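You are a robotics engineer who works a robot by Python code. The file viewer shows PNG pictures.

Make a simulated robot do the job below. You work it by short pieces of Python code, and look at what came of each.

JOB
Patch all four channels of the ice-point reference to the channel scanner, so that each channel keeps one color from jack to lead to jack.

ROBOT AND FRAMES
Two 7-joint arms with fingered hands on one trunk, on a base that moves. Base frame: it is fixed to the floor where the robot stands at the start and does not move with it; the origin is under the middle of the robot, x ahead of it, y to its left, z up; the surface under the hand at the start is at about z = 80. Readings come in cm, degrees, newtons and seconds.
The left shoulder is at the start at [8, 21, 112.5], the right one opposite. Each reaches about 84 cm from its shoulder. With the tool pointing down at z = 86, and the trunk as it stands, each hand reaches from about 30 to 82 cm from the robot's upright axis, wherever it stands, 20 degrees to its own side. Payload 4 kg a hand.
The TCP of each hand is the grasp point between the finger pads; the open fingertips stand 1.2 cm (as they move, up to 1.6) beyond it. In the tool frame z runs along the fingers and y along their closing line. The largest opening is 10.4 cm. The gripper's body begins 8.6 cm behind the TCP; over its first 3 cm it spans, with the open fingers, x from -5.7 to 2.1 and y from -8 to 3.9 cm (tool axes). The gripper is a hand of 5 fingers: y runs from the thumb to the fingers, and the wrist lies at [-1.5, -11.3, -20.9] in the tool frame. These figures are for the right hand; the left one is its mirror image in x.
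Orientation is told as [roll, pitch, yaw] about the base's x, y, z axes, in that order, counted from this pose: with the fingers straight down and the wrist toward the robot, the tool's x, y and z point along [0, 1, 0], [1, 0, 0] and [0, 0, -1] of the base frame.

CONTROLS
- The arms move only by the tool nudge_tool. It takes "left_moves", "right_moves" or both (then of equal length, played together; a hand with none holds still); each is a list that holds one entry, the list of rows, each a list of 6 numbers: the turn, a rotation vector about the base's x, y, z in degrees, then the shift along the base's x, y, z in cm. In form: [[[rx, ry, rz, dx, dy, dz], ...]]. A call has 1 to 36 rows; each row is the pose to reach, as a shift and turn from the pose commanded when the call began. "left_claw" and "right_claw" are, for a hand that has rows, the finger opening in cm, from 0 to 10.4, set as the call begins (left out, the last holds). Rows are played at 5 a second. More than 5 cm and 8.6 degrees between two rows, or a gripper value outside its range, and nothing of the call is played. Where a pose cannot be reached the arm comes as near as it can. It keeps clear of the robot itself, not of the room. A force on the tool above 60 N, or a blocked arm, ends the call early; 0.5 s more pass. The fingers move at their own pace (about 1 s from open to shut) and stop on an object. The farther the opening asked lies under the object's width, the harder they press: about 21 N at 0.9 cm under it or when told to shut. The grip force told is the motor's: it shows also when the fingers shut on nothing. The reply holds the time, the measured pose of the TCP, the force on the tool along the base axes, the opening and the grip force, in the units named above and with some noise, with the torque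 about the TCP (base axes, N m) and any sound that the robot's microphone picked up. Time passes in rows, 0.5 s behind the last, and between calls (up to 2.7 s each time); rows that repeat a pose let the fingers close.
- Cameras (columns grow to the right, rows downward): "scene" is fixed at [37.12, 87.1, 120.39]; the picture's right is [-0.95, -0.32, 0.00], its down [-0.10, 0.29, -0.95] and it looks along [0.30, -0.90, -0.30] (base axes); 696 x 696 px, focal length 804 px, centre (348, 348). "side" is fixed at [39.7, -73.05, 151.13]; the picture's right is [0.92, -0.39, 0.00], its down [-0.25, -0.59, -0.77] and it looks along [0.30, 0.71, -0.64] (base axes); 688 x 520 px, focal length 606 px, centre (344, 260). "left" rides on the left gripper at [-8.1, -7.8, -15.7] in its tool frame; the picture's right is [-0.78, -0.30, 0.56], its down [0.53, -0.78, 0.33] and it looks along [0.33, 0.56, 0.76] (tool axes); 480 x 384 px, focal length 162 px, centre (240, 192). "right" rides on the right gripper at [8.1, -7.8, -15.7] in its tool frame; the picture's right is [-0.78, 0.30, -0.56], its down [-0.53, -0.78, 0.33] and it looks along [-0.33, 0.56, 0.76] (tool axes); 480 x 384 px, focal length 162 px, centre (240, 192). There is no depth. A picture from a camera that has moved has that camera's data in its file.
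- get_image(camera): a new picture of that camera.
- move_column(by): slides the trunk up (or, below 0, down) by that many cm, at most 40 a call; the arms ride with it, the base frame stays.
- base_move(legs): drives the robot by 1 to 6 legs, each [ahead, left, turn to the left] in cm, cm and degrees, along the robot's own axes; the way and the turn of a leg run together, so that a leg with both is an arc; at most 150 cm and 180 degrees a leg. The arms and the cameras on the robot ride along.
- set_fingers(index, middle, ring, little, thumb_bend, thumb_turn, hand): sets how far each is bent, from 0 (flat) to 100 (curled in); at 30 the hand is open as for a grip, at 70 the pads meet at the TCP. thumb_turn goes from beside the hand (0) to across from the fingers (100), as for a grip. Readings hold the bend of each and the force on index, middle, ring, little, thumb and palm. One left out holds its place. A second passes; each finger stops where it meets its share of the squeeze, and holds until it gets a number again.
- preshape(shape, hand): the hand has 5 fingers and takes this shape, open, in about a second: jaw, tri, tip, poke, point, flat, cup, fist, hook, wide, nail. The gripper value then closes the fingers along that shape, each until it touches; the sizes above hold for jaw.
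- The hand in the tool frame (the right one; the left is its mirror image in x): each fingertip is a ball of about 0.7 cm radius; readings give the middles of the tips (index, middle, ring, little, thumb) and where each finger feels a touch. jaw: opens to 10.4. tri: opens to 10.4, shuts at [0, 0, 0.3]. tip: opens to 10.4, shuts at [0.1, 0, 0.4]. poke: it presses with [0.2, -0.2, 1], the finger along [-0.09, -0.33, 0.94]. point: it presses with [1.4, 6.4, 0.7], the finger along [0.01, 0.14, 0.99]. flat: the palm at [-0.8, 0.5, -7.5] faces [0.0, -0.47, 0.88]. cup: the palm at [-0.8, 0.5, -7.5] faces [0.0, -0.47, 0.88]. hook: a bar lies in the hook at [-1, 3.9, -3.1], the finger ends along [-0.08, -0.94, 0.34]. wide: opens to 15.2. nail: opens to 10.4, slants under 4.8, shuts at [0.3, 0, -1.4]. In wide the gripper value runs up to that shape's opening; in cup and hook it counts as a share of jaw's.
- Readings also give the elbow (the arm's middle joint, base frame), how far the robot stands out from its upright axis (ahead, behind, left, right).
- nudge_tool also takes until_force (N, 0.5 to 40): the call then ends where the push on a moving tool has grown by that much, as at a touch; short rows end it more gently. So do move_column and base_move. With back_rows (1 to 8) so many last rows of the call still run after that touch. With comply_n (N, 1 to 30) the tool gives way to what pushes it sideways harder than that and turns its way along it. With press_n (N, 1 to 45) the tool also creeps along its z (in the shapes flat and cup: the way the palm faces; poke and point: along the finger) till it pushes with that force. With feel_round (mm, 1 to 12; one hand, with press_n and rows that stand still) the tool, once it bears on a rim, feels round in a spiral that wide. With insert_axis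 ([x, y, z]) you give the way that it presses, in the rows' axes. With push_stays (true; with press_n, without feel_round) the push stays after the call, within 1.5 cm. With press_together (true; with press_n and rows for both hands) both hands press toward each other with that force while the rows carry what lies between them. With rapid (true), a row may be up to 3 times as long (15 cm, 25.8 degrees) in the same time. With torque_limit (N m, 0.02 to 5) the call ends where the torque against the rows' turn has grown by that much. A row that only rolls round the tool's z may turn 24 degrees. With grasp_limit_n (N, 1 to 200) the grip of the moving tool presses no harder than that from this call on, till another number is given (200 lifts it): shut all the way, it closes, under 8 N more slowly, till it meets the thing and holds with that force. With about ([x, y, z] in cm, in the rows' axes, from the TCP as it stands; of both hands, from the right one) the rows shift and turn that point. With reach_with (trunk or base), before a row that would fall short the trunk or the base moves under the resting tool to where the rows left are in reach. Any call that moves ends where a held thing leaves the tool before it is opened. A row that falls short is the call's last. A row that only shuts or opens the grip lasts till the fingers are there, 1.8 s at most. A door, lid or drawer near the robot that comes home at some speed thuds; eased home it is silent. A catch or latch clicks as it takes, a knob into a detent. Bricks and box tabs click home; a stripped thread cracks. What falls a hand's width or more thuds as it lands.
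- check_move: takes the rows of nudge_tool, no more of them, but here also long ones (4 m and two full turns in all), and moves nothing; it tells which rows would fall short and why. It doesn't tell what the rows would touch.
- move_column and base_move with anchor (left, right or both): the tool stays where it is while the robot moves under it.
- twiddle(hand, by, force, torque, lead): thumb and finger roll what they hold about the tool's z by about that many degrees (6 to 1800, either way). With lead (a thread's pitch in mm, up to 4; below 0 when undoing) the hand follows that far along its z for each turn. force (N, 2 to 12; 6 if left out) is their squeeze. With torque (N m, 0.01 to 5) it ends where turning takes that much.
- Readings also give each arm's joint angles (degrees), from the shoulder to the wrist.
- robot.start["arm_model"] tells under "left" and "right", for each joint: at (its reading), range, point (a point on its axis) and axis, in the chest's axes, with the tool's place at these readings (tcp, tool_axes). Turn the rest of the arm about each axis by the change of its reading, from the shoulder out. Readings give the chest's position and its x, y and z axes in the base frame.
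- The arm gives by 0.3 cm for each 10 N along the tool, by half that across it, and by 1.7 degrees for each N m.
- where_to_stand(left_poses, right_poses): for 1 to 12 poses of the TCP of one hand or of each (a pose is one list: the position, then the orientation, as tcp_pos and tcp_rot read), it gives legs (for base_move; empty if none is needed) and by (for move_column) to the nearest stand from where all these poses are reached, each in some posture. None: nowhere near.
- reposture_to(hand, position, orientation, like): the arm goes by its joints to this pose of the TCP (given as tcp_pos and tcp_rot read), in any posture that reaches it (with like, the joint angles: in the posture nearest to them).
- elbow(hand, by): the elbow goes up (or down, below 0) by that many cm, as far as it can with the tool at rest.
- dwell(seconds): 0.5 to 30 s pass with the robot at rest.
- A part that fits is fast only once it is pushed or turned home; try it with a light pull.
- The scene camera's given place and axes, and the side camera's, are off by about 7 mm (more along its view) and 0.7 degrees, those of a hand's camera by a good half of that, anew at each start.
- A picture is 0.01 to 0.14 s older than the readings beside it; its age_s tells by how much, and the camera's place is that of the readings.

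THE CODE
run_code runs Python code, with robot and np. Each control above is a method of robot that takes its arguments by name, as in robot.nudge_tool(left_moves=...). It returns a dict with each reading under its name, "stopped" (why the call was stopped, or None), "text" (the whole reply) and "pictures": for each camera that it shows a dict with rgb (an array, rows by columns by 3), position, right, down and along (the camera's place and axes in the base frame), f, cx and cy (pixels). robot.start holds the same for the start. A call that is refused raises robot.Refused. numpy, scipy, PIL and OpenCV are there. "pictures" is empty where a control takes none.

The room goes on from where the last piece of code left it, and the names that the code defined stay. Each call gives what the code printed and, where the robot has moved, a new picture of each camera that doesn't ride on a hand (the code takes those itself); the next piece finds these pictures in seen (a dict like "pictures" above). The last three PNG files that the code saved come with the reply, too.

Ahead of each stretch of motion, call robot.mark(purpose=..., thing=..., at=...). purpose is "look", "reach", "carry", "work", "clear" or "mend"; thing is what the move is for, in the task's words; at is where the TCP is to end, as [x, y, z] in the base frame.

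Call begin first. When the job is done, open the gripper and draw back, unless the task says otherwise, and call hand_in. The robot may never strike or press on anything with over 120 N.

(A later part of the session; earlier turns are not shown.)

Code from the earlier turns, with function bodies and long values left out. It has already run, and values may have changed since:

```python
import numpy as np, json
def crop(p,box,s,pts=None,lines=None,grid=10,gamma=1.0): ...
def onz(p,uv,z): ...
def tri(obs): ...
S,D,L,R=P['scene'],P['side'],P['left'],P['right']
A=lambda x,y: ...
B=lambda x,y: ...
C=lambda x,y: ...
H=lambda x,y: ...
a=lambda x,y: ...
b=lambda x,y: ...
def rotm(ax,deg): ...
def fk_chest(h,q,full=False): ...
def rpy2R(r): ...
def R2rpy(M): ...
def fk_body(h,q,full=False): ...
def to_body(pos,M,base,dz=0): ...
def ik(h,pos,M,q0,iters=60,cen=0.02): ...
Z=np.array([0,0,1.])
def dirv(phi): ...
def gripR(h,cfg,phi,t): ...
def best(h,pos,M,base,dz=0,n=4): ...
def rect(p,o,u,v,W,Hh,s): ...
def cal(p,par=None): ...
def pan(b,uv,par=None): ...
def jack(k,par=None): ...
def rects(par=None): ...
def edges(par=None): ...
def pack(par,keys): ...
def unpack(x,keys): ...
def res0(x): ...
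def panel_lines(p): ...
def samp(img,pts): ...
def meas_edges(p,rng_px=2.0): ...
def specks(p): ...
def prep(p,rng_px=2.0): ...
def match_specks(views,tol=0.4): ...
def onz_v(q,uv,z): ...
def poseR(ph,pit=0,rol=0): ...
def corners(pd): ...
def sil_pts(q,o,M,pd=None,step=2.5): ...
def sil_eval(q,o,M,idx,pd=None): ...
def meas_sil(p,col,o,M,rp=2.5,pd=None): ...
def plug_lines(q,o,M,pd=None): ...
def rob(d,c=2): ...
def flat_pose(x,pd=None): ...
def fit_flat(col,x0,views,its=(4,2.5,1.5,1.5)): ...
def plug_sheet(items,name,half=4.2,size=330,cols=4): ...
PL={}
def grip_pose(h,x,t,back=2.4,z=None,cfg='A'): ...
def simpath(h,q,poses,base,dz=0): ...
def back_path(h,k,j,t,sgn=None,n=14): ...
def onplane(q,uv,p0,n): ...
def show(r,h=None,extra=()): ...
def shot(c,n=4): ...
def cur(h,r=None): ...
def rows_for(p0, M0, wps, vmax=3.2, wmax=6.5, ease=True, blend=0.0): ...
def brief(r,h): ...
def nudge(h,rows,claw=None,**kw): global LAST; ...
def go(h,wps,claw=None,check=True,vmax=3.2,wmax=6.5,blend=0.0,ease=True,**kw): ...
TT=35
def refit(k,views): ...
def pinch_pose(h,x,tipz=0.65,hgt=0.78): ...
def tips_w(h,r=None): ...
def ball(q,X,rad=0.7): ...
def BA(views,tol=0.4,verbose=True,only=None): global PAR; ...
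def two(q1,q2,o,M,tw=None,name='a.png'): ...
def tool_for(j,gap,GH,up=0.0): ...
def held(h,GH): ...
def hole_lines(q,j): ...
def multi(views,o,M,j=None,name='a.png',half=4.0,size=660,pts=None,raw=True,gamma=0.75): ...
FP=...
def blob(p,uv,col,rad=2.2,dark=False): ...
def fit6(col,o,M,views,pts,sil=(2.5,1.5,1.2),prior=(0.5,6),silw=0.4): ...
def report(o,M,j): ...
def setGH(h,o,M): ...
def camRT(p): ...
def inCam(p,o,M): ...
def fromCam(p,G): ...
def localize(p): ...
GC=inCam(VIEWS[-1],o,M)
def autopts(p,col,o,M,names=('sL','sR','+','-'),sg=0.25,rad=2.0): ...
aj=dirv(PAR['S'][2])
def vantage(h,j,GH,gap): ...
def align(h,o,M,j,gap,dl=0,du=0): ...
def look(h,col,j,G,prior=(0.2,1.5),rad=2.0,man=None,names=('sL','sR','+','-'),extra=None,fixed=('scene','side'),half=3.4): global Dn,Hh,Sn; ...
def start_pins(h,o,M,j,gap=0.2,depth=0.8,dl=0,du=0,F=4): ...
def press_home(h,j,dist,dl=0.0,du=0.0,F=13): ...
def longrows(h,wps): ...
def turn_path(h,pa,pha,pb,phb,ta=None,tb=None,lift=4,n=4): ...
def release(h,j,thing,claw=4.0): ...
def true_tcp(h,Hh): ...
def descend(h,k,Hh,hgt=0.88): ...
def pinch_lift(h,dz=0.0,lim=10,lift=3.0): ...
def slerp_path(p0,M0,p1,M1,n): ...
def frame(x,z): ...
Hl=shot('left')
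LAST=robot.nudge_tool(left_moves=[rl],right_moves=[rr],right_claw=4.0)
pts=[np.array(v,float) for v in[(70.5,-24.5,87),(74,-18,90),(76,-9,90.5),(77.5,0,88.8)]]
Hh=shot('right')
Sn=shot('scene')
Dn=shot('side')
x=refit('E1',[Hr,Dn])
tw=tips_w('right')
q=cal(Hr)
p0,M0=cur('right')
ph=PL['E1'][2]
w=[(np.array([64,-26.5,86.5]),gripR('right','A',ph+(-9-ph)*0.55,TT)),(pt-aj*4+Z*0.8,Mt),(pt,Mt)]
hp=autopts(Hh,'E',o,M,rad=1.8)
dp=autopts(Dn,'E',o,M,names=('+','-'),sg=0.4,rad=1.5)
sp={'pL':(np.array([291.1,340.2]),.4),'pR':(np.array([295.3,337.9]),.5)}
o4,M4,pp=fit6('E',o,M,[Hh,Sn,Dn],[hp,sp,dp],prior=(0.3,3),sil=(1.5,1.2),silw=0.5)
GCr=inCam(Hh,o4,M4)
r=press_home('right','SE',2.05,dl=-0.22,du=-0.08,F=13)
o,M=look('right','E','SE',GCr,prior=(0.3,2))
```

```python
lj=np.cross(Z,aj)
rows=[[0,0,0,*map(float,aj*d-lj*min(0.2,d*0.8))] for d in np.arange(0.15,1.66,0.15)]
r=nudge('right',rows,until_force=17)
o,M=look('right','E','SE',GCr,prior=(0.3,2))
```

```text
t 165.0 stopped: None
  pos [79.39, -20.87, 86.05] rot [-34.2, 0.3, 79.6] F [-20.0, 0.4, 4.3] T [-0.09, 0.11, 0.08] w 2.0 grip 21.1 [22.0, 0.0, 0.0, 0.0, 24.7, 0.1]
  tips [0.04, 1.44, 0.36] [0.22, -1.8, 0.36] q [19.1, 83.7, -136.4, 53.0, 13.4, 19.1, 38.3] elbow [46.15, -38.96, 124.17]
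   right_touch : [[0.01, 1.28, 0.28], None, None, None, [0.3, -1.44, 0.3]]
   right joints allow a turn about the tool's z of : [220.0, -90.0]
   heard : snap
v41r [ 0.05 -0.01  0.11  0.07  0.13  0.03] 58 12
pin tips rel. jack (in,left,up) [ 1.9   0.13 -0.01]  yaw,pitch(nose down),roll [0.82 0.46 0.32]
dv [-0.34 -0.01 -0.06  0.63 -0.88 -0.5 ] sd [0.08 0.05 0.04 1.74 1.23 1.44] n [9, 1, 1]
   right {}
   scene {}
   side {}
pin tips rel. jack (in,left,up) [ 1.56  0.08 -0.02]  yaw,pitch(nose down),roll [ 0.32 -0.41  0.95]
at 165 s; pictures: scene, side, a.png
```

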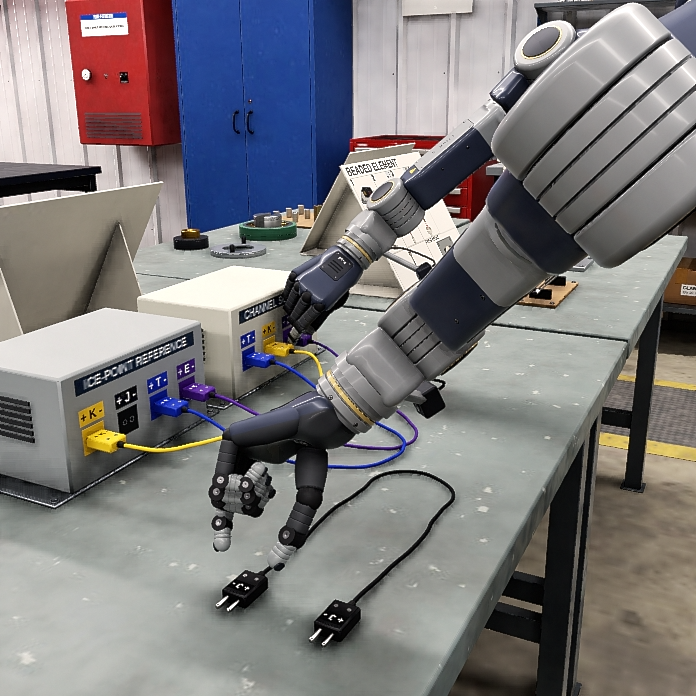

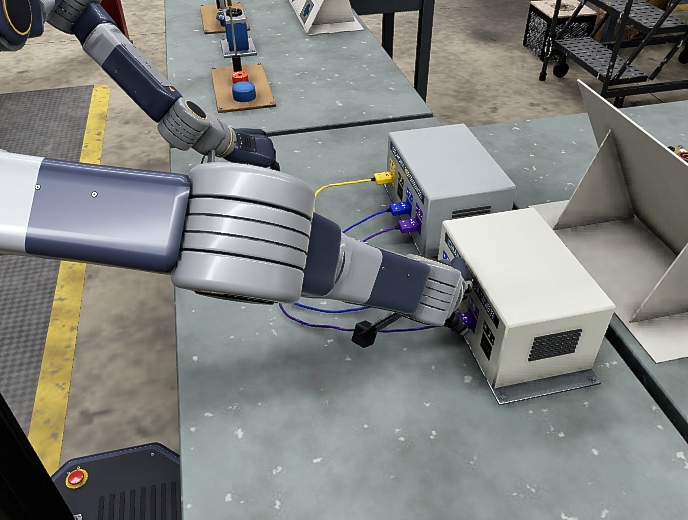

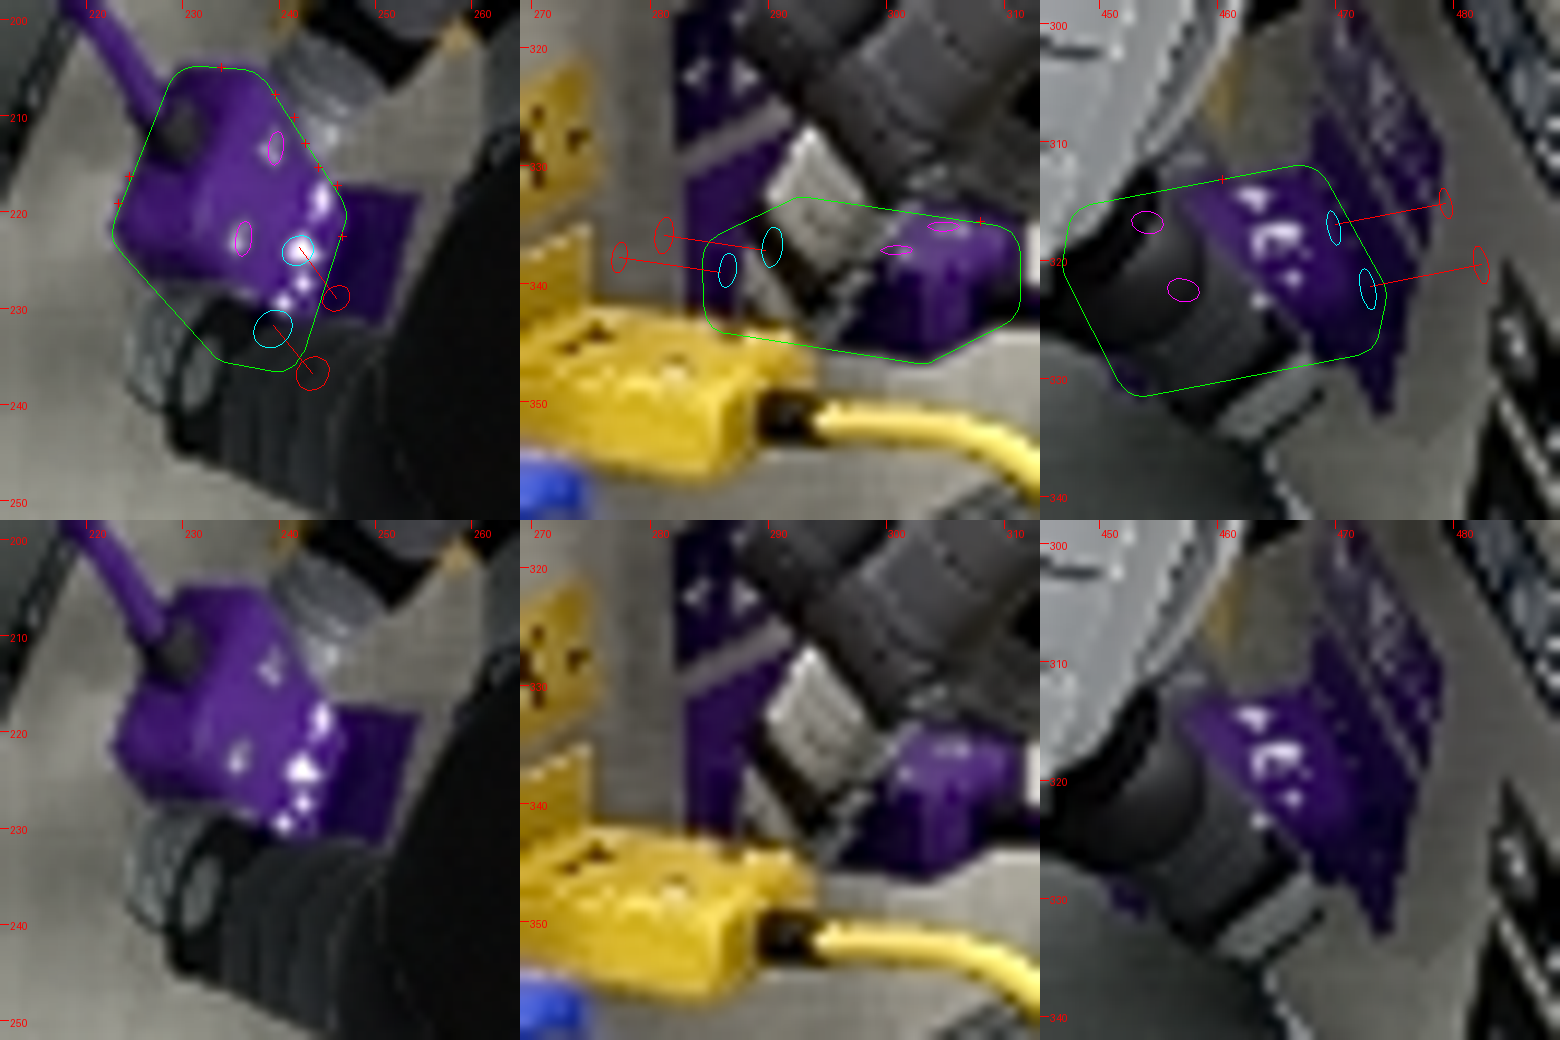

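```python
r=nudge('right',[[0,0,0,*map(float,-aj*d)] for d in(0.4,0.8,1.2)])
release('right','SE','purple plug in the scanner',claw=3.7)
p0,M0=cur('right');pP=np.array([50,-44,101.]);MP=rpy2R([-10,-15,15])
robot.mark(purpose='clear',thing='right hand back from the scanner',at=[float(v) for v in pP])
r=go('right',[(p0-aj*5+Z*5+np.array([0,-2,0]),M0),(pP,MP)],claw=8,blend=0.9)
Hl=shot('left');Sn=shot('scene');Dn=shot('side');localize(Hl)
x=refit('J2',[Hl,Sn,Dn,S]);refit('J1',[Hl,Sn,Dn,S])
tw=tips_w('left');q=cal(Hl)
crop(q,(160,130,400,330),5,lines=plug_lines(q,*flat_pose(x))+plug_lines(q,*flat_pose(PL['J1']))+[ball(q,tw[0]),ball(q,tw[4])],gamma=0.8).save('b.png')
```

```text
t 165.8 stopped: None
  pos [79.22, -20.96, 86.05] rot [-34.6, 0.4, 79.3] F [-4.3, 0.2, 0.5] T [-0.01, -0.01, 0.06] w 1.98 grip 21.1 [21.1, 0.0, 0.0, 0.0, 20.5, 0.0]
  tips [-0.01, 1.63, 0.49] [0.14, -1.84, 0.33] q [20.5, 84.1, -135.6, 55.7, 13.2, 16.9, 37.2] elbow [46.09, -39.21, 124.21]
   right_touch : [[-0.01, 1.12, 0.47], None, None, None, [0.02, -1.26, 0.23]]
   right joints allow a turn about the tool's z of : [230.0, -250.0]
t 167.4 stopped: None
  pos [76.93, -20.74, 89.05] rot [-34.9, 0.4, 78.9] F [0.5, -0.3, -0.6] T [0.02, 0.02, 0.0] w 3.88 grip 0.1 [0.0, 0.0, 0.0, 0.0, 0.1, 0.0]
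  tips [-0.02, 2.66, 0.45] [0.03, -2.67, 0.23] q [24.6, 89.9, -134.9, 67.1, 13.4, 11.9, 37.7] elbow [44.97, -41.26, 127.37]
   right joints allow a turn about the tool's z of : [230.0, -250.0]
t 173.7 stopped: None
  pos [50.19, -44.02, 101.0] rot [-9.7, -15.0, 15.0] F [-0.5, 0.0, -0.3] T [0.01, -0.04, -0.02] w 7.88 grip 0.1 [0.0, 0.0, 0.0, 0.0, 0.0, 0.0]
  tips [0.01, 4.7, 0.37] [-0.05, -4.8, 0.32] q [92.0, 20.6, -46.8, 117.9, -123.9, 89.3, 133.6] elbow [17.2, -32.37, 97.05]
   right joints allow a turn about the tool's z of : [40.0, -270.0]
v42l [ 0.    0.16 -0.03 -0.07 -0.09 -0.09] 25 20
J2 [64.21 34.64 78.27 -0.02] 0.12 [14, 20, 5, 22]
J1 [55.38 36.38 78.57 -0.04] 0.1 [15, 19, 4, 19]
at 174 s; pictures: scene, side, b.png
```

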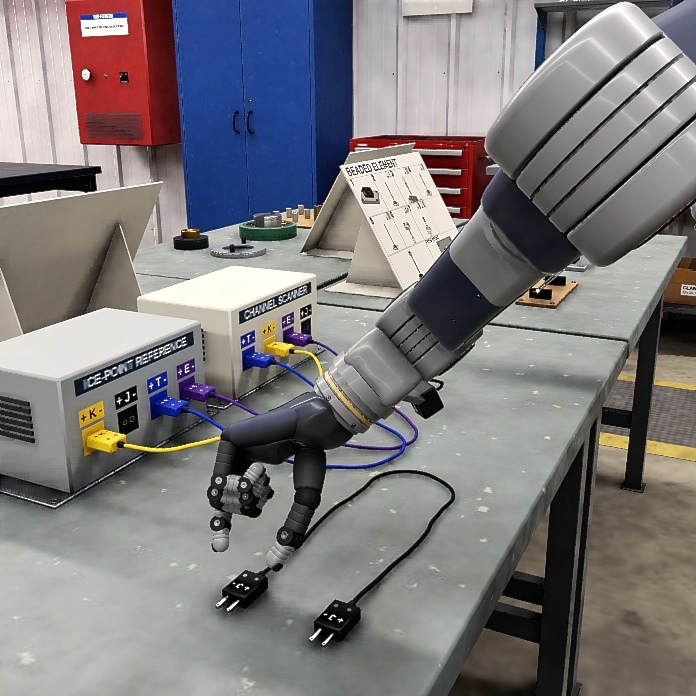

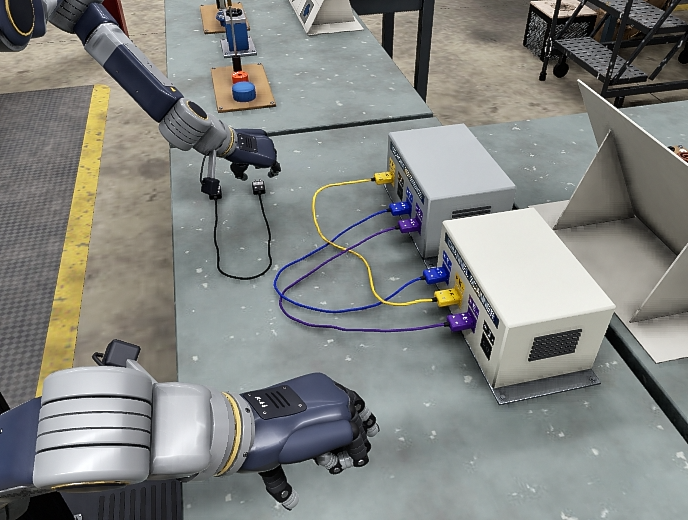

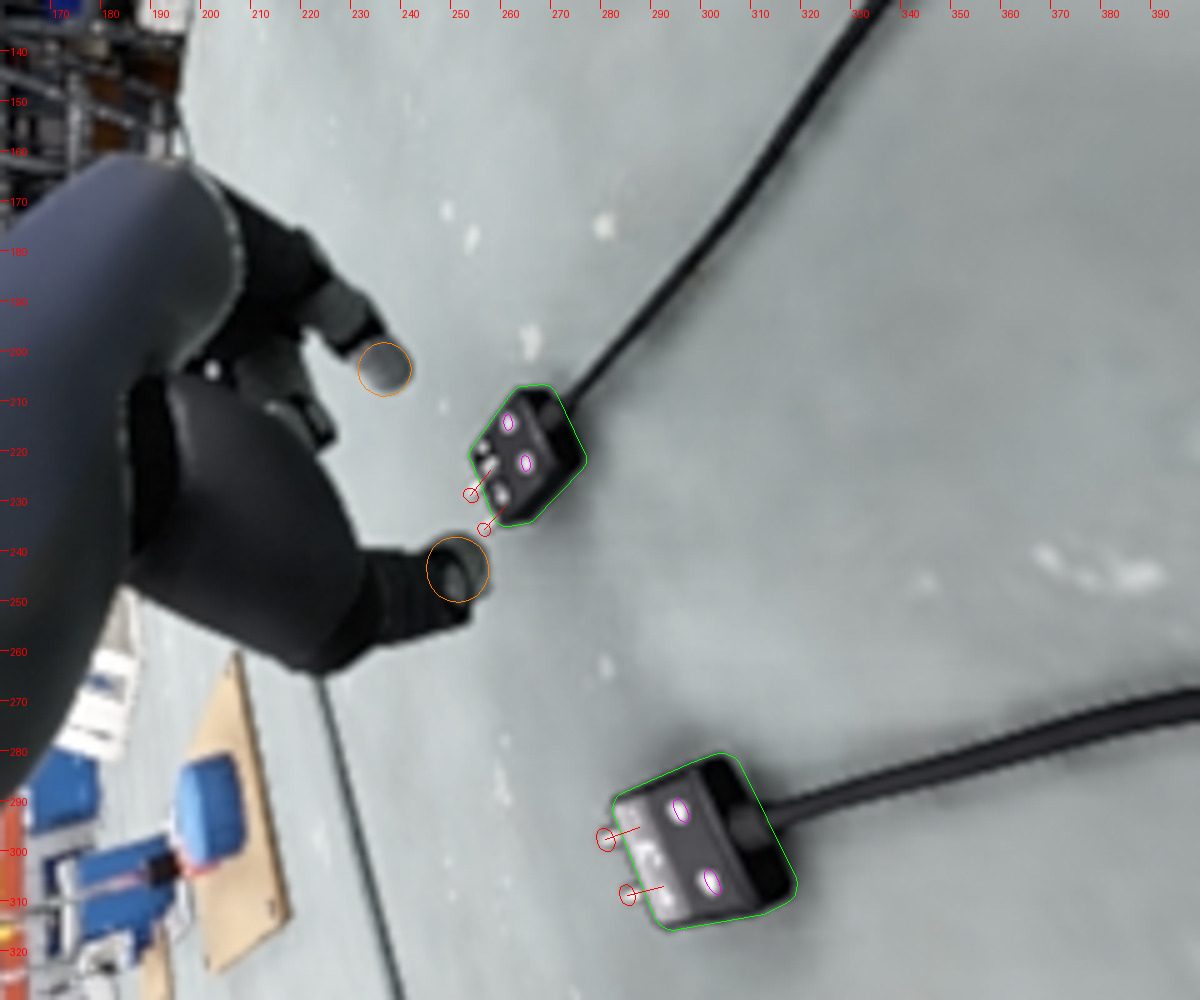

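```python
pk,Mk=pinch_pose('left',PL['J2'],0.35,0.88)
robot.mark(purpose='reach',thing='black lead plug',at=[float(v) for v in pk])
GH,pk,Mk=descend('left','J2',Hl,hgt=0.88)
GH=(GH[0]+np.array([0.0,-0.1,0.05]),GH[1])
pt,Mt=tool_for('SJ',1.0,GH)
robot.mark(purpose='carry',thing='black lead plug to the scanner black jack',at=[float(v) for v in tool_for('SJ',-1.5,GH)[0]])
pinch_lift('left',dz=0.05 if LAST['stopped'] else 0,lift=2.5)
p0,M0=cur('left');ph=PL['J2'][2]
pts=[np.array(v,float) for v in[(67.5,30,86),(71.5,22,88.8),(73.5,10,89.3),(74,-5,89.3),(73.5,-19,89.2),(73.5,-25.2,87.6)]]
w=[(pp_,gripR('left','A',ph+(-9-ph)*s,TT)) for pp_,s in zip(pts,(0.3,0.65,0.9,1,1,1))]+[(pt,Mt)]
r=go('left',w,vmax=2.7,wmax=6,blend=0.6)
o,M=look('left','J','SJ',GC,prior=(0.3,3),rad=2.5)
```

```text
t 175.5 stopped: None
  pos [63.69, 32.05, 81.13] rot [35.2, -0.1, -11.9] F [1.2, 0.3, 1.4] T [0.0, -0.01, -0.03] w 3.82 grip 0.0 [0.6, 0.0, 0.0, 0.0, 0.6, 0.0]
  tips [0.04, 2.7, 0.36] [-0.02, -2.81, 0.38] q [76.3, 68.2, -135.6, 99.7, -5.5, -60.1, 64.4] elbow [36.94, 44.91, 115.79]
   left_touch : [[-0.3, 3.03, 1.28], None, None, None, [-0.45, -3.18, 1.13]]
   left joints allow a turn about the tool's z of : [40.0, -170.0]
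t 177.7 stopped: None
  pos [63.63, 32.27, 83.63] rot [35.0, 0.0, -11.9] F [0.6, -0.5, -0.2] T [-0.02, -0.03, -0.01] w 2.14 grip 4.3 [3.9, 0.1, 0.0, 0.1, 4.0, 0.0]
  tips [-0.12, 1.58, 0.45] [0.0, -2.05, 0.29] q [77.3, 71.4, -133.8, 104.0, -2.4, -61.3, 62.3] elbow [36.47, 45.42, 117.42]
   left_touch : [[-0.08, 1.07, 0.46], None, None, None, [0.02, -1.39, 0.23]]
   left joints allow a turn about the tool's z of : [50.0, -190.0]
Traceback (most recent call last):
  File "code65", line 8, in <module>
    pinch_lift('left',dz=0.05 if LAST['stopped'] else 0,lift=2.5)
    ~~~~~~~~~~^^^^^^^^^^^^^^^^^^^^^^^^^^^^^^^^^^^^^^^^^^^^^^^^^^^
  File "code43", line 5, in pinch_lift
    assert r['stopped'] is None and 1.8<r[h+'_grip_width']<2.7 and r[h+'_finger forces'][0]>4
           ^^^^^^^^^^^^^^^^^^^^^^^^^^^^^^^^^^^^^^^^^^^^^^^^^^^^^^^^^^^^^^^^^^^^^^^^^^^^^^^^^^
AssertionError
at 178 s; pictures: scene, side
```

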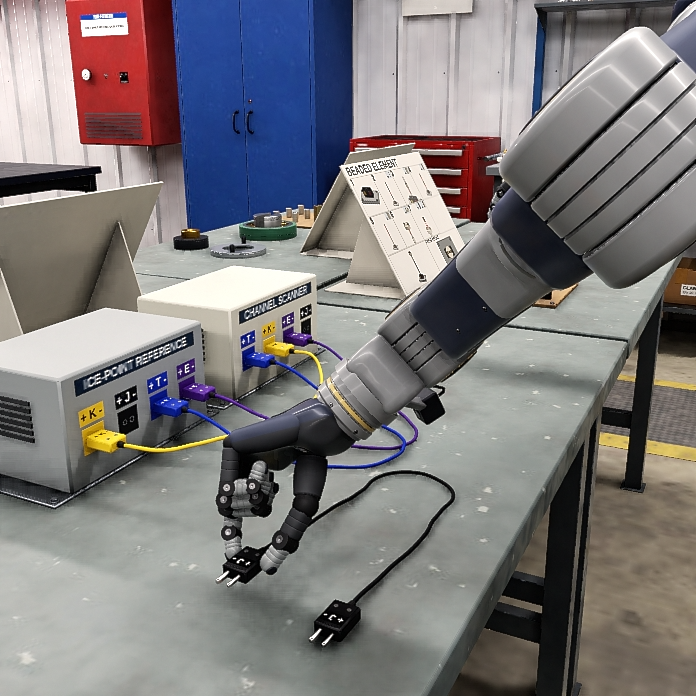

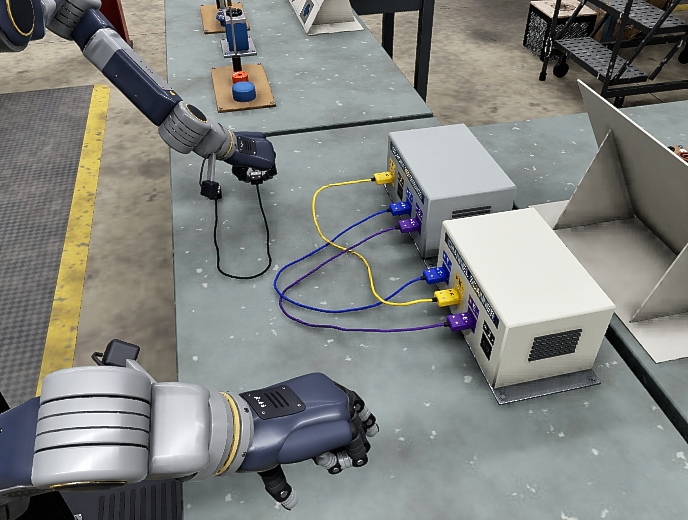

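```python
Hl=shot('left');Sn=shot('scene');localize(Hl)
p,M=true_tcp('left',Hl);oh,Mh=p+M@GH[0],M@GH[1]
FPJ=dict(FP)
oh,Mh,pp=fit6('J',oh,Mh,[Hl,Sn],[autopts(Hl,'J',oh,Mh,rad=2.5),autopts(Sn,'J',oh,Mh,names=('sL','sR','+','-'),rad=2.5,sg=0.4)],prior=(0.3,3))
multi([Hl,Sn],oh,Mh,None,size=520,half=3.4,pts=pp,name='b.png')
GCj=inCam(Hl,oh,Mh);GH=(M.T@(oh-p),M.T@Mh);print(GH[0])
pt,Mt=tool_for('SJ',1.0,GH)
p0,M0=cur('left');ph=PL['J2'][2]
pts=[np.array(v,float) for v in[(67.5,30,86),(71.5,22,88.8),(73.5,10,89.3),(74,-5,89.3),(73.5,-19,89.2),(73.5,-25.2,87.6)]]
w=[(pp_,gripR('left','A',ph+(-9-ph)*s,TT)) for pp_,s in zip(pts,(0.3,0.65,0.9,1,1,1))]+[(pt,Mt)]
r=go('left',w,vmax=2.7,wmax=6,blend=0.6)
o,M=look('left','J','SJ',GCj,prior=(0.3,3),rad=2.2)
```

```text
v43l [ 0.13  0.03  0.05 -0.06 -0.06 -0.23] 23 16
dv [ 0.07  0.24  0.04  0.33 -0.31  0.44] sd [0.02 0.01 0.01 0.71 0.54 0.76] n [11, 30]
   left {'sL': [-0.2, -0.05], '+': [-0.16, -0.03]}
   scene {'sL': [0.76, -0.45], '-': [-0.46, 0.06]}
[ 1.75 -0.4   1.86]
t 185.0 stopped: None
  pos [75.64, -26.32, 86.11] rot [35.1, -0.2, -99.2] F [0.2, 0.2, -0.2] T [-0.01, 0.0, -0.02] w 2.05 grip 5.0 [4.1, 0.0, 0.1, 0.0, 4.0, 0.0]
  tips [0.04, 1.68, 0.4] [0.0, -2.05, 0.29] q [-16.5, 82.9, -143.7, 40.8, 15.1, 5.9, 62.9] elbow [54.58, 6.29, 123.83]
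   left_touch : [[-0.02, 1.24, 0.43], None, None, None, [0.03, -1.41, 0.31]]
   left joints allow a turn about the tool's z of : [40.0, -110.0]
v44l [ 0.06 -0.02 -0.   -0.12 -0.01  0.06] 40 12
pin tips rel. jack (in,left,up) [-0.74 -0.23  0.05]  yaw,pitch(nose down),roll [ 0.1  -0.29 -0.01]
dv [ 0.05 -0.11 -0.03 -0.72  0.23 -0.88] sd [0.04 0.03 0.02 1.24 0.8  1.2 ] n [11, 11, 3]
   left {'sL': [-0.33, 0.06], 'sR': [-0.08, -0.04], '+': [-0.01, 0.27]}
   scene {}
   side {}
pin tips rel. jack (in,left,up) [-0.69 -0.39  0.  ]  yaw,pitch(nose down),roll [-0.78 -0.07 -0.73]
at 185 s; pictures: scene, side, b.png, a.png
```

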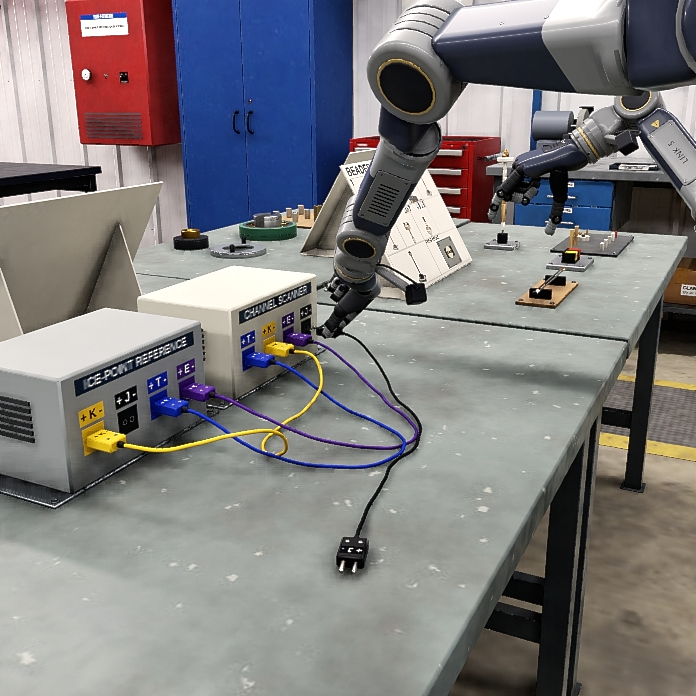

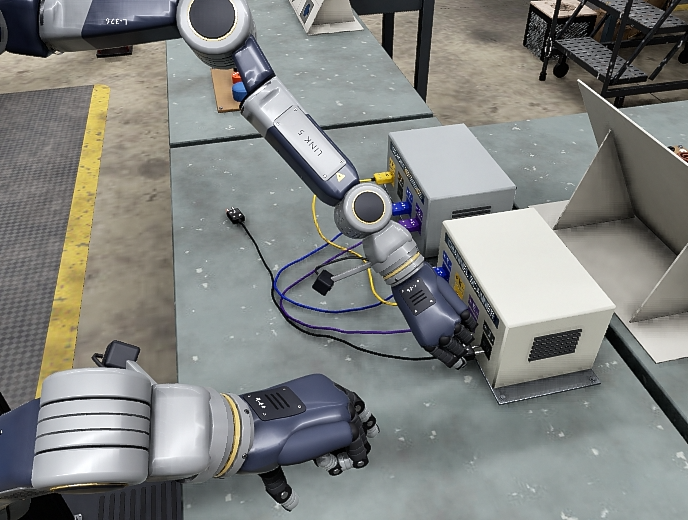

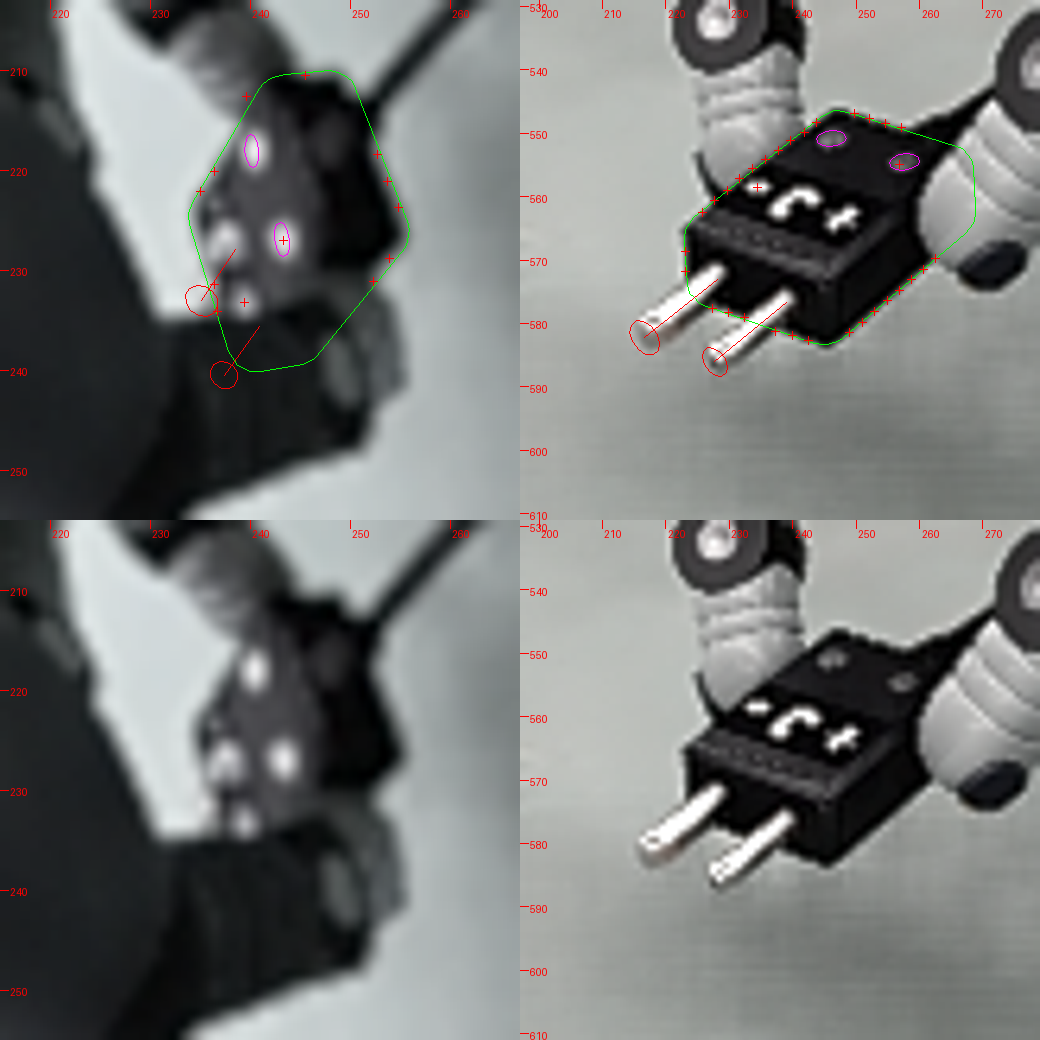

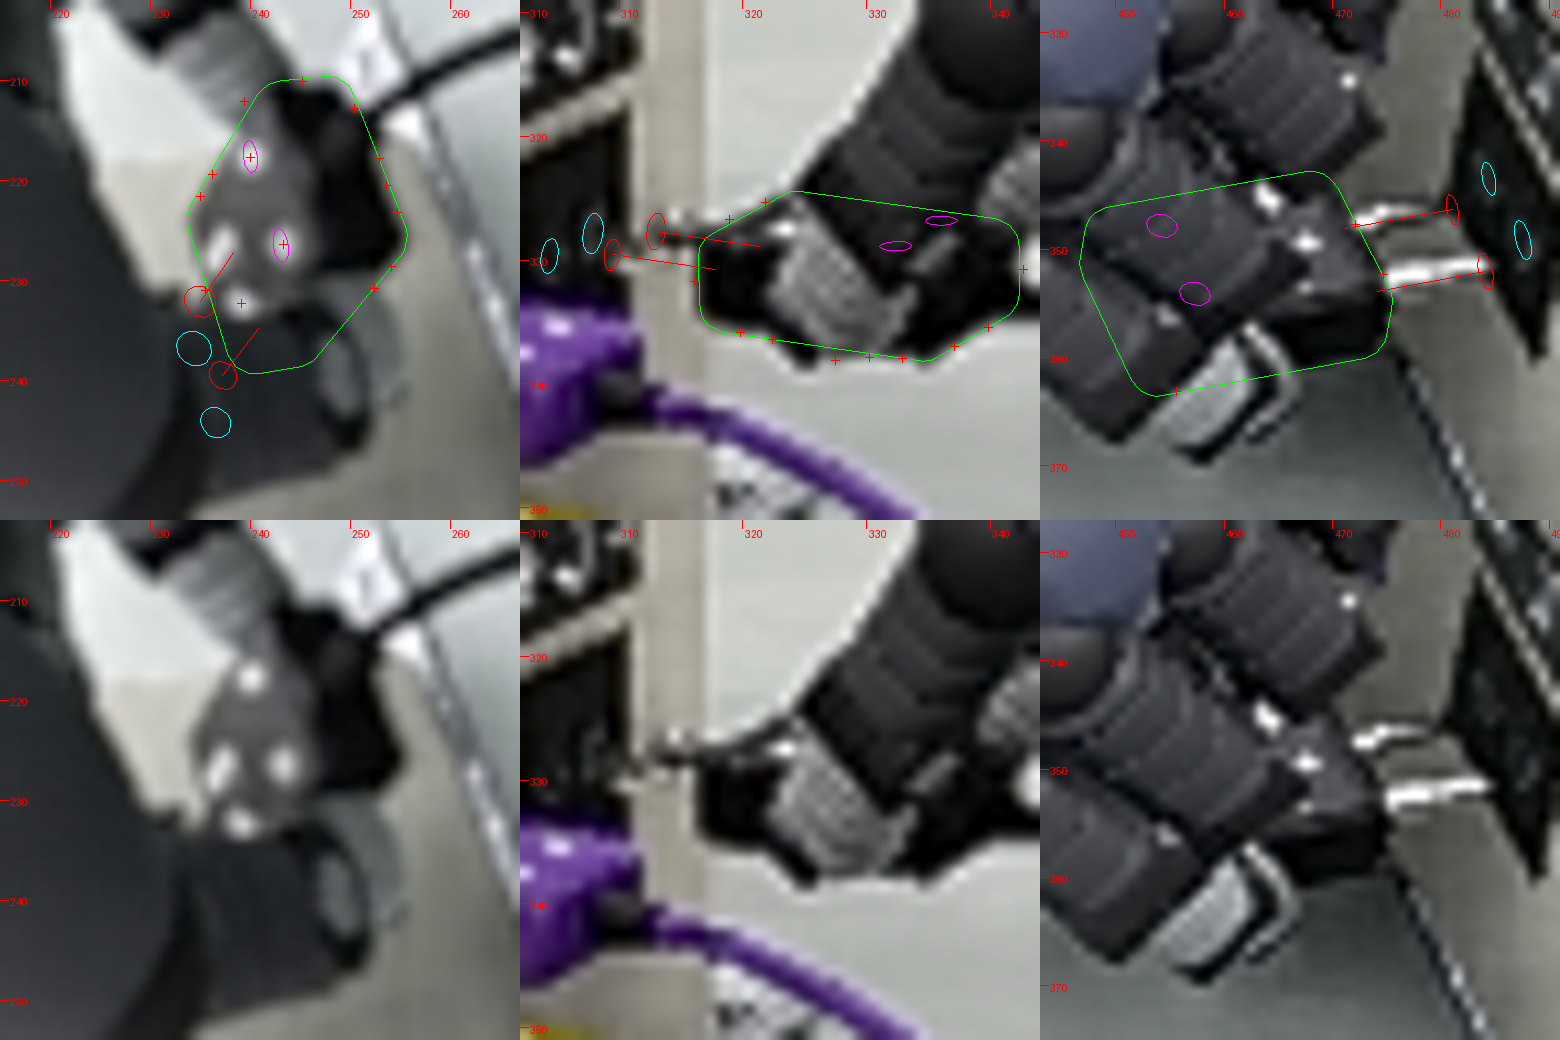

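```python
hp=autopts(Hh,'J',o,M,names=('sL','sR','+'),rad=1.8)
dp=autopts(Dn,'J',o,M,names=('+','-'),sg=0.4,rad=1.6);dp.update({'pL':(np.array([480.9,346.3]),.6),'pR':(np.array([484.4,351.6]),.35)})
sp={'pL':(np.array([310.1,330.0]),.6),'pR':(np.array([313.4,327.7]),.5)}
o4,M4,pp=fit6('J',o,M,[Hh,Sn,Dn],[hp,sp,dp],prior=(0.3,1.5),sil=(1.5,1.2),silw=0.5);tip,e=report(o4,M4,'SJ')
multi([Hh,Sn,Dn],o4,M4,'SJ',size=520,half=3.4,pts=pp,name='b.png')
```

```text
dv [-0.   -0.01 -0.   -0.09 -0.27  0.12] sd [0.02 0.02 0.02 0.95 0.53 0.61] n [12, 11, 3]
   left {'sL': [-0.26, 0.03], 'sR': [-0.08, -0.06], '+': [-0.0, 0.26]}
   scene {'pL': [-0.66, -0.49], 'pR': [-0.43, -0.08]}
   side {'+': [-0.03, 0.31], '-': [-0.11, -0.3], 'pL': [0.15, -0.03], 'pR': [-0.27, 0.36]}
pin tips rel. jack (in,left,up) [-0.69 -0.39  0.02]  yaw,pitch(nose down),roll [-0.65 -0.34 -0.81]
at 185 s; pictures: b.png
```

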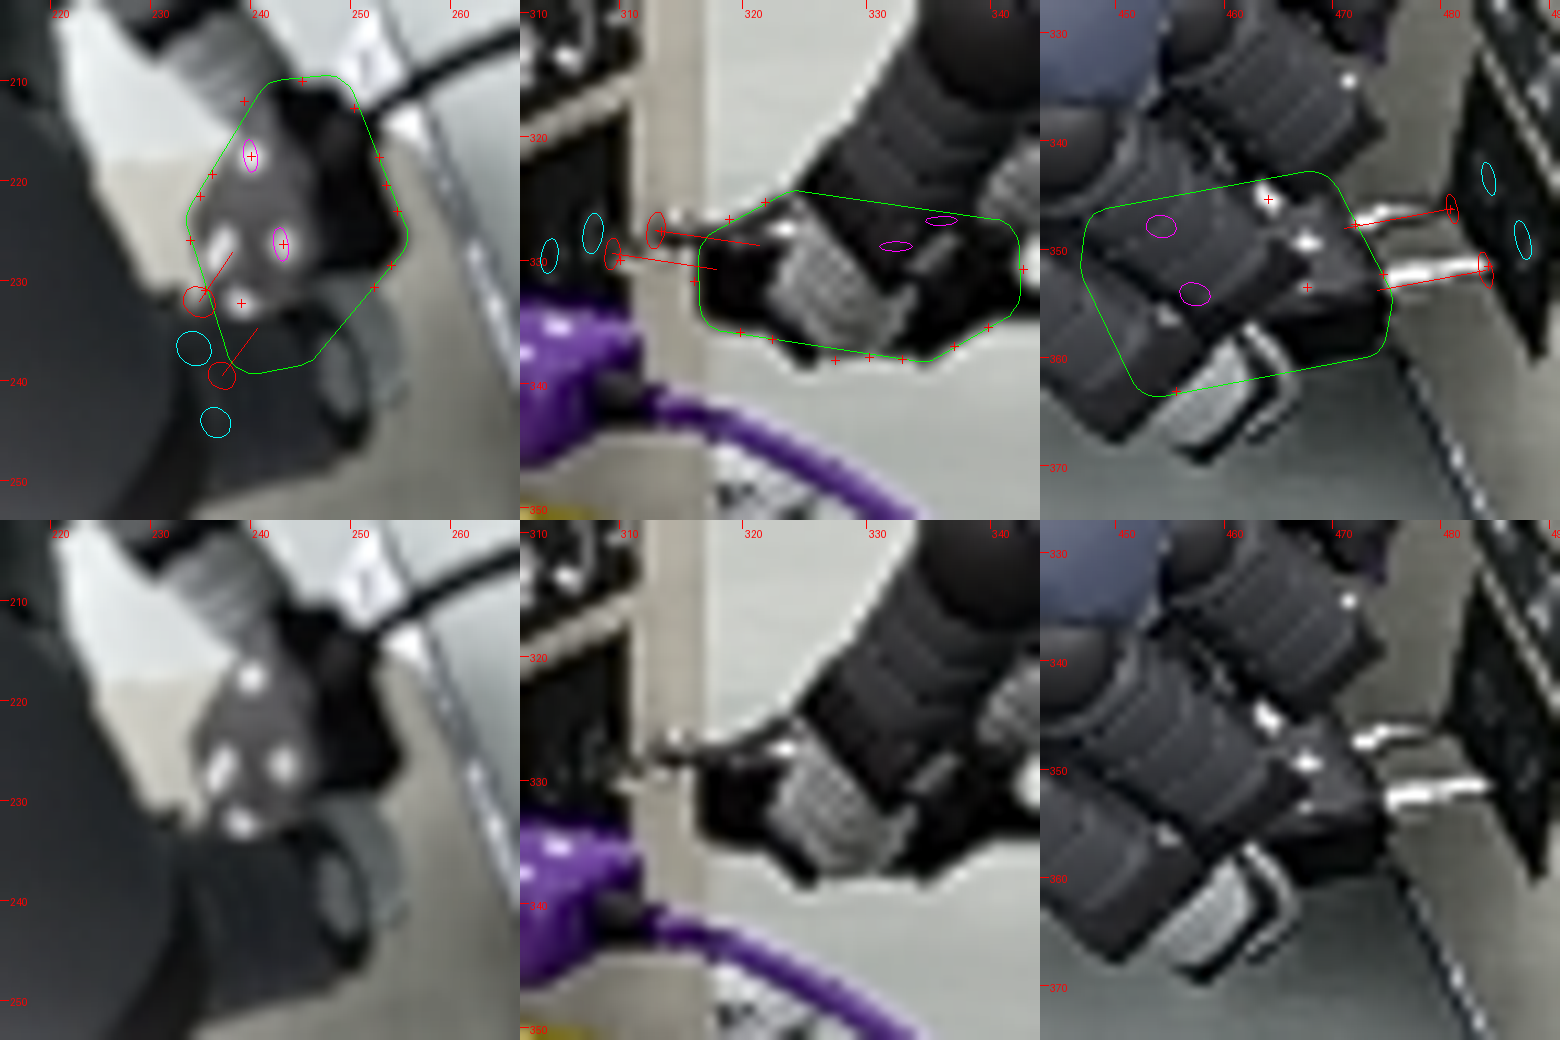

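```python
GCj=inCam(Hh,o4,M4)
robot.mark(purpose='work',thing='black plug into the scanner black jack',at=[float(v) for v in align('left',o4,M4,'SJ',-1.5)[0]])
r=start_pins('left',o4,M4,'SJ',gap=0.35,dl=0.0,du=0.0)
o,M=look('left','J','SJ',GCj,prior=(0.2,2),names=('sL','sR','+'))
```

```text
t 187.5 stopped: None
  pos [76.9, -26.27, 86.16] rot [34.4, 0.7, -98.3] F [-3.4, 0.9, 0.4] T [-0.01, -0.03, -0.03] w 2.17 grip 9.5 [6.3, 0.0, 0.1, 0.0, 6.3, 0.0]
  tips [0.04, 1.68, 0.4] [-0.13, -1.89, 0.24] q [-17.4, 81.5, -143.3, 35.7, 1.0, 9.4, 77.3] elbow [54.55, 5.92, 123.08]
   left_touch : [[0.01, 1.2, 0.29], None, None, None, [0.02, -1.36, 0.39]]
   left joints allow a turn about the tool's z of : [30.0, -110.0]
v45l [-0.02 -0.09 -0.   -0.06  0.01  0.05] 36 9
pin tips rel. jack (in,left,up) [ 0.54 -0.06 -0.  ]  yaw,pitch(nose down),roll [0.17 0.22 0.  ]
dv [-0.05 -0.02 -0.01  0.63  0.66  2.07] sd [0.06 0.03 0.03 0.95 0.92 1.09] n [12, 9, 2]
   left {'sL': [-0.19, 0.11], 'sR': [-0.11, 0.2], '+': [-0.14, -0.18]}
   scene {}
   side {}
pin tips rel. jack (in,left,up) [ 0.49  0.05 -0.05]  yaw,pitch(nose down),roll [2.24 0.87 0.65]
at 187 s; pictures: scene, side, a.png
```

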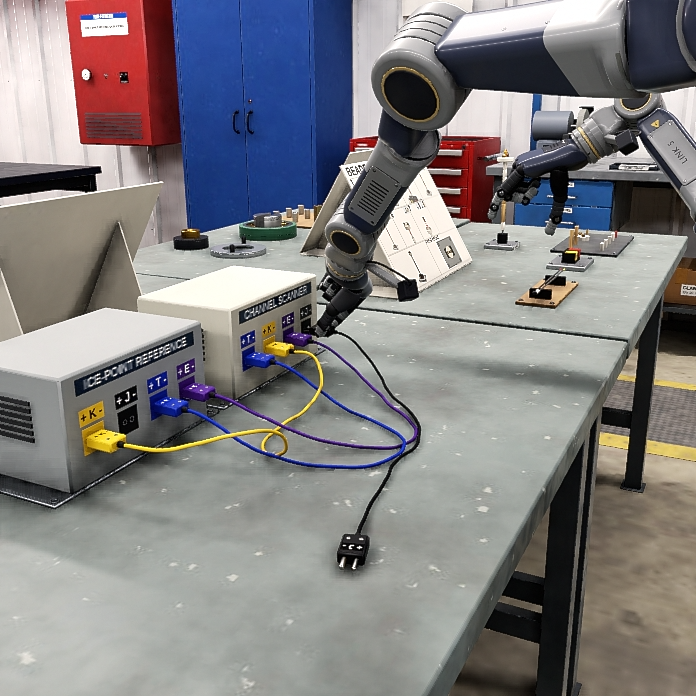

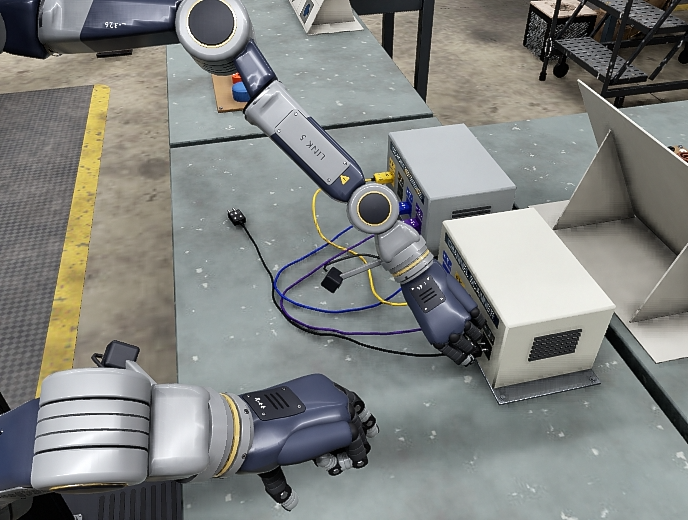

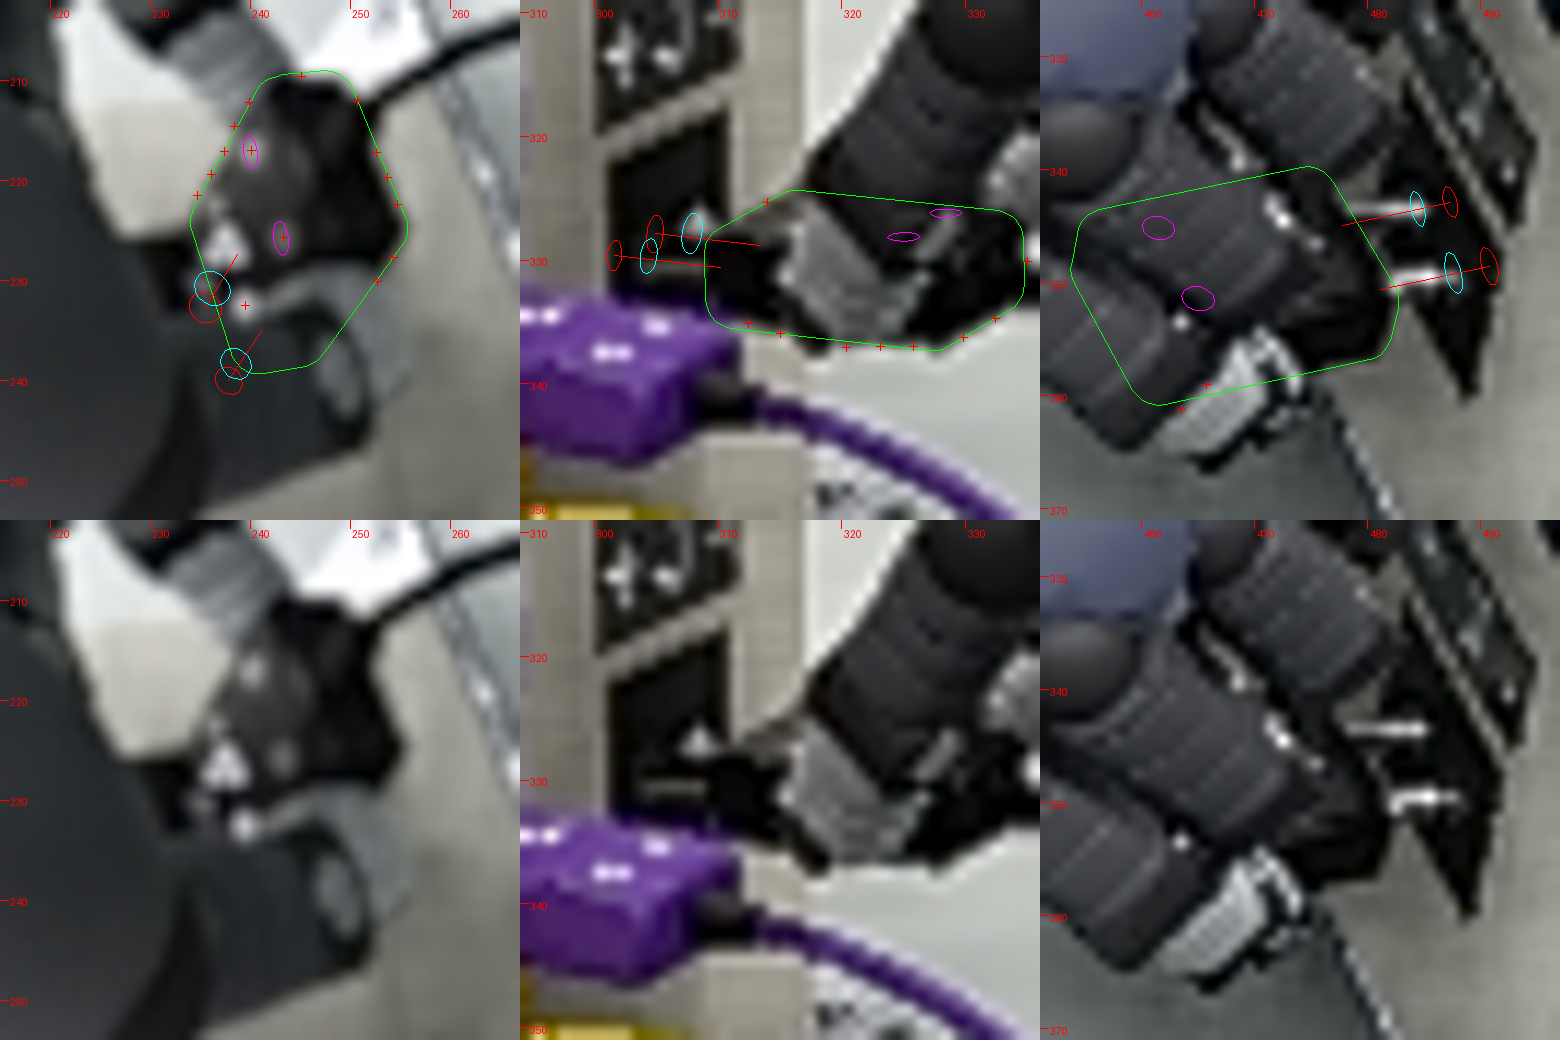

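```python
c=robot.check_move(left_moves=[[[0,0,0,*map(float,aj*2.1)]]]);assert 'every row is in reach' in c['text'],c['text']
r=press_home('left','SJ',2.1,dl=0.2,du=0.0,F=15)
o,M=look('left','J','SJ',GCj,prior=(0.3,2),names=('sL','sR','+'))
X,_=tri([(cal(Sn),np.array([353.,545])),(cal(Dn),np.array([236.5,215]))]);print(X,_)
PL['J1']=np.array([*(X+1.75*dirv(100))[:2],100,0]);x=refit('J1',[Sn,Dn]);x=refit('J1',[Sn,Dn])
multi([Sn,Dn],*flat_pose(x),None,size=480,half=4,name='b.png',raw=False)
```

```text
t 190.3 stopped: stopped in row 12 (left hand): the force on the tool changed by as much as was asked; the commanded pose now lies on the row's line, as far along as the tool got
  pos [77.72, -26.41, 86.0] rot [34.2, 0.7, -98.5] F [-4.8, 1.8, 1.6] T [-0.02, 0.04, 0.07] w 1.85 grip 21.3 [19.7, 0.1, 0.0, 0.0, 20.7, 0.1]
  tips [-0.25, 1.63, 0.36] [-0.08, -1.81, 0.33] q [-16.6, 78.5, -135.2, 31.2, -17.7, 12.8, 88.0] elbow [54.38, 6.68, 121.46]
   left_touch : [[-0.14, 1.19, 0.48], None, None, None, [-0.08, -1.34, 0.34]]
   left joints allow a turn about the tool's z of : [20.0, -100.0]
   stopped in row 12 (left hand) : the force on the tool changed by as much as was asked; the commanded pose now lies on the row's line, as far along as the tool got
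v46l [-0.04 -0.03  0.02 -0.02  0.    0.01] 36 8
pin tips rel. jack (in,left,up) [ 1.31 -0.07 -0.1 ]  yaw,pitch(nose down),roll [0.19 0.69 0.08]
dv [-0.2  -0.04 -0.02  1.38 -1.62  1.12] sd [0.05 0.03 0.03 1.1  1.05 1.05] n [11, 7, 4]
   left {'sL': [-0.15, 0.14], 'sR': [0.06, -0.08], '+': [-0.05, 0.21]}
   scene {}
   side {}
pin tips rel. jack (in,left,up) [ 1.11 -0.04 -0.02]  yaw,pitch(nose down),roll [ 1.29 -0.94  1.46]
[56.92 24.51 81.19] [array([-0.1, -0. ]), array([-0.,  0.])]
J1 [56.68 26.45 96.24  0.  ] 0.28 [23, 6]
J1 [56.68 26.45 96.14  0.  ] 0.29 [23, 5]
at 190 s; pictures: scene, side, a.png, b.png
```

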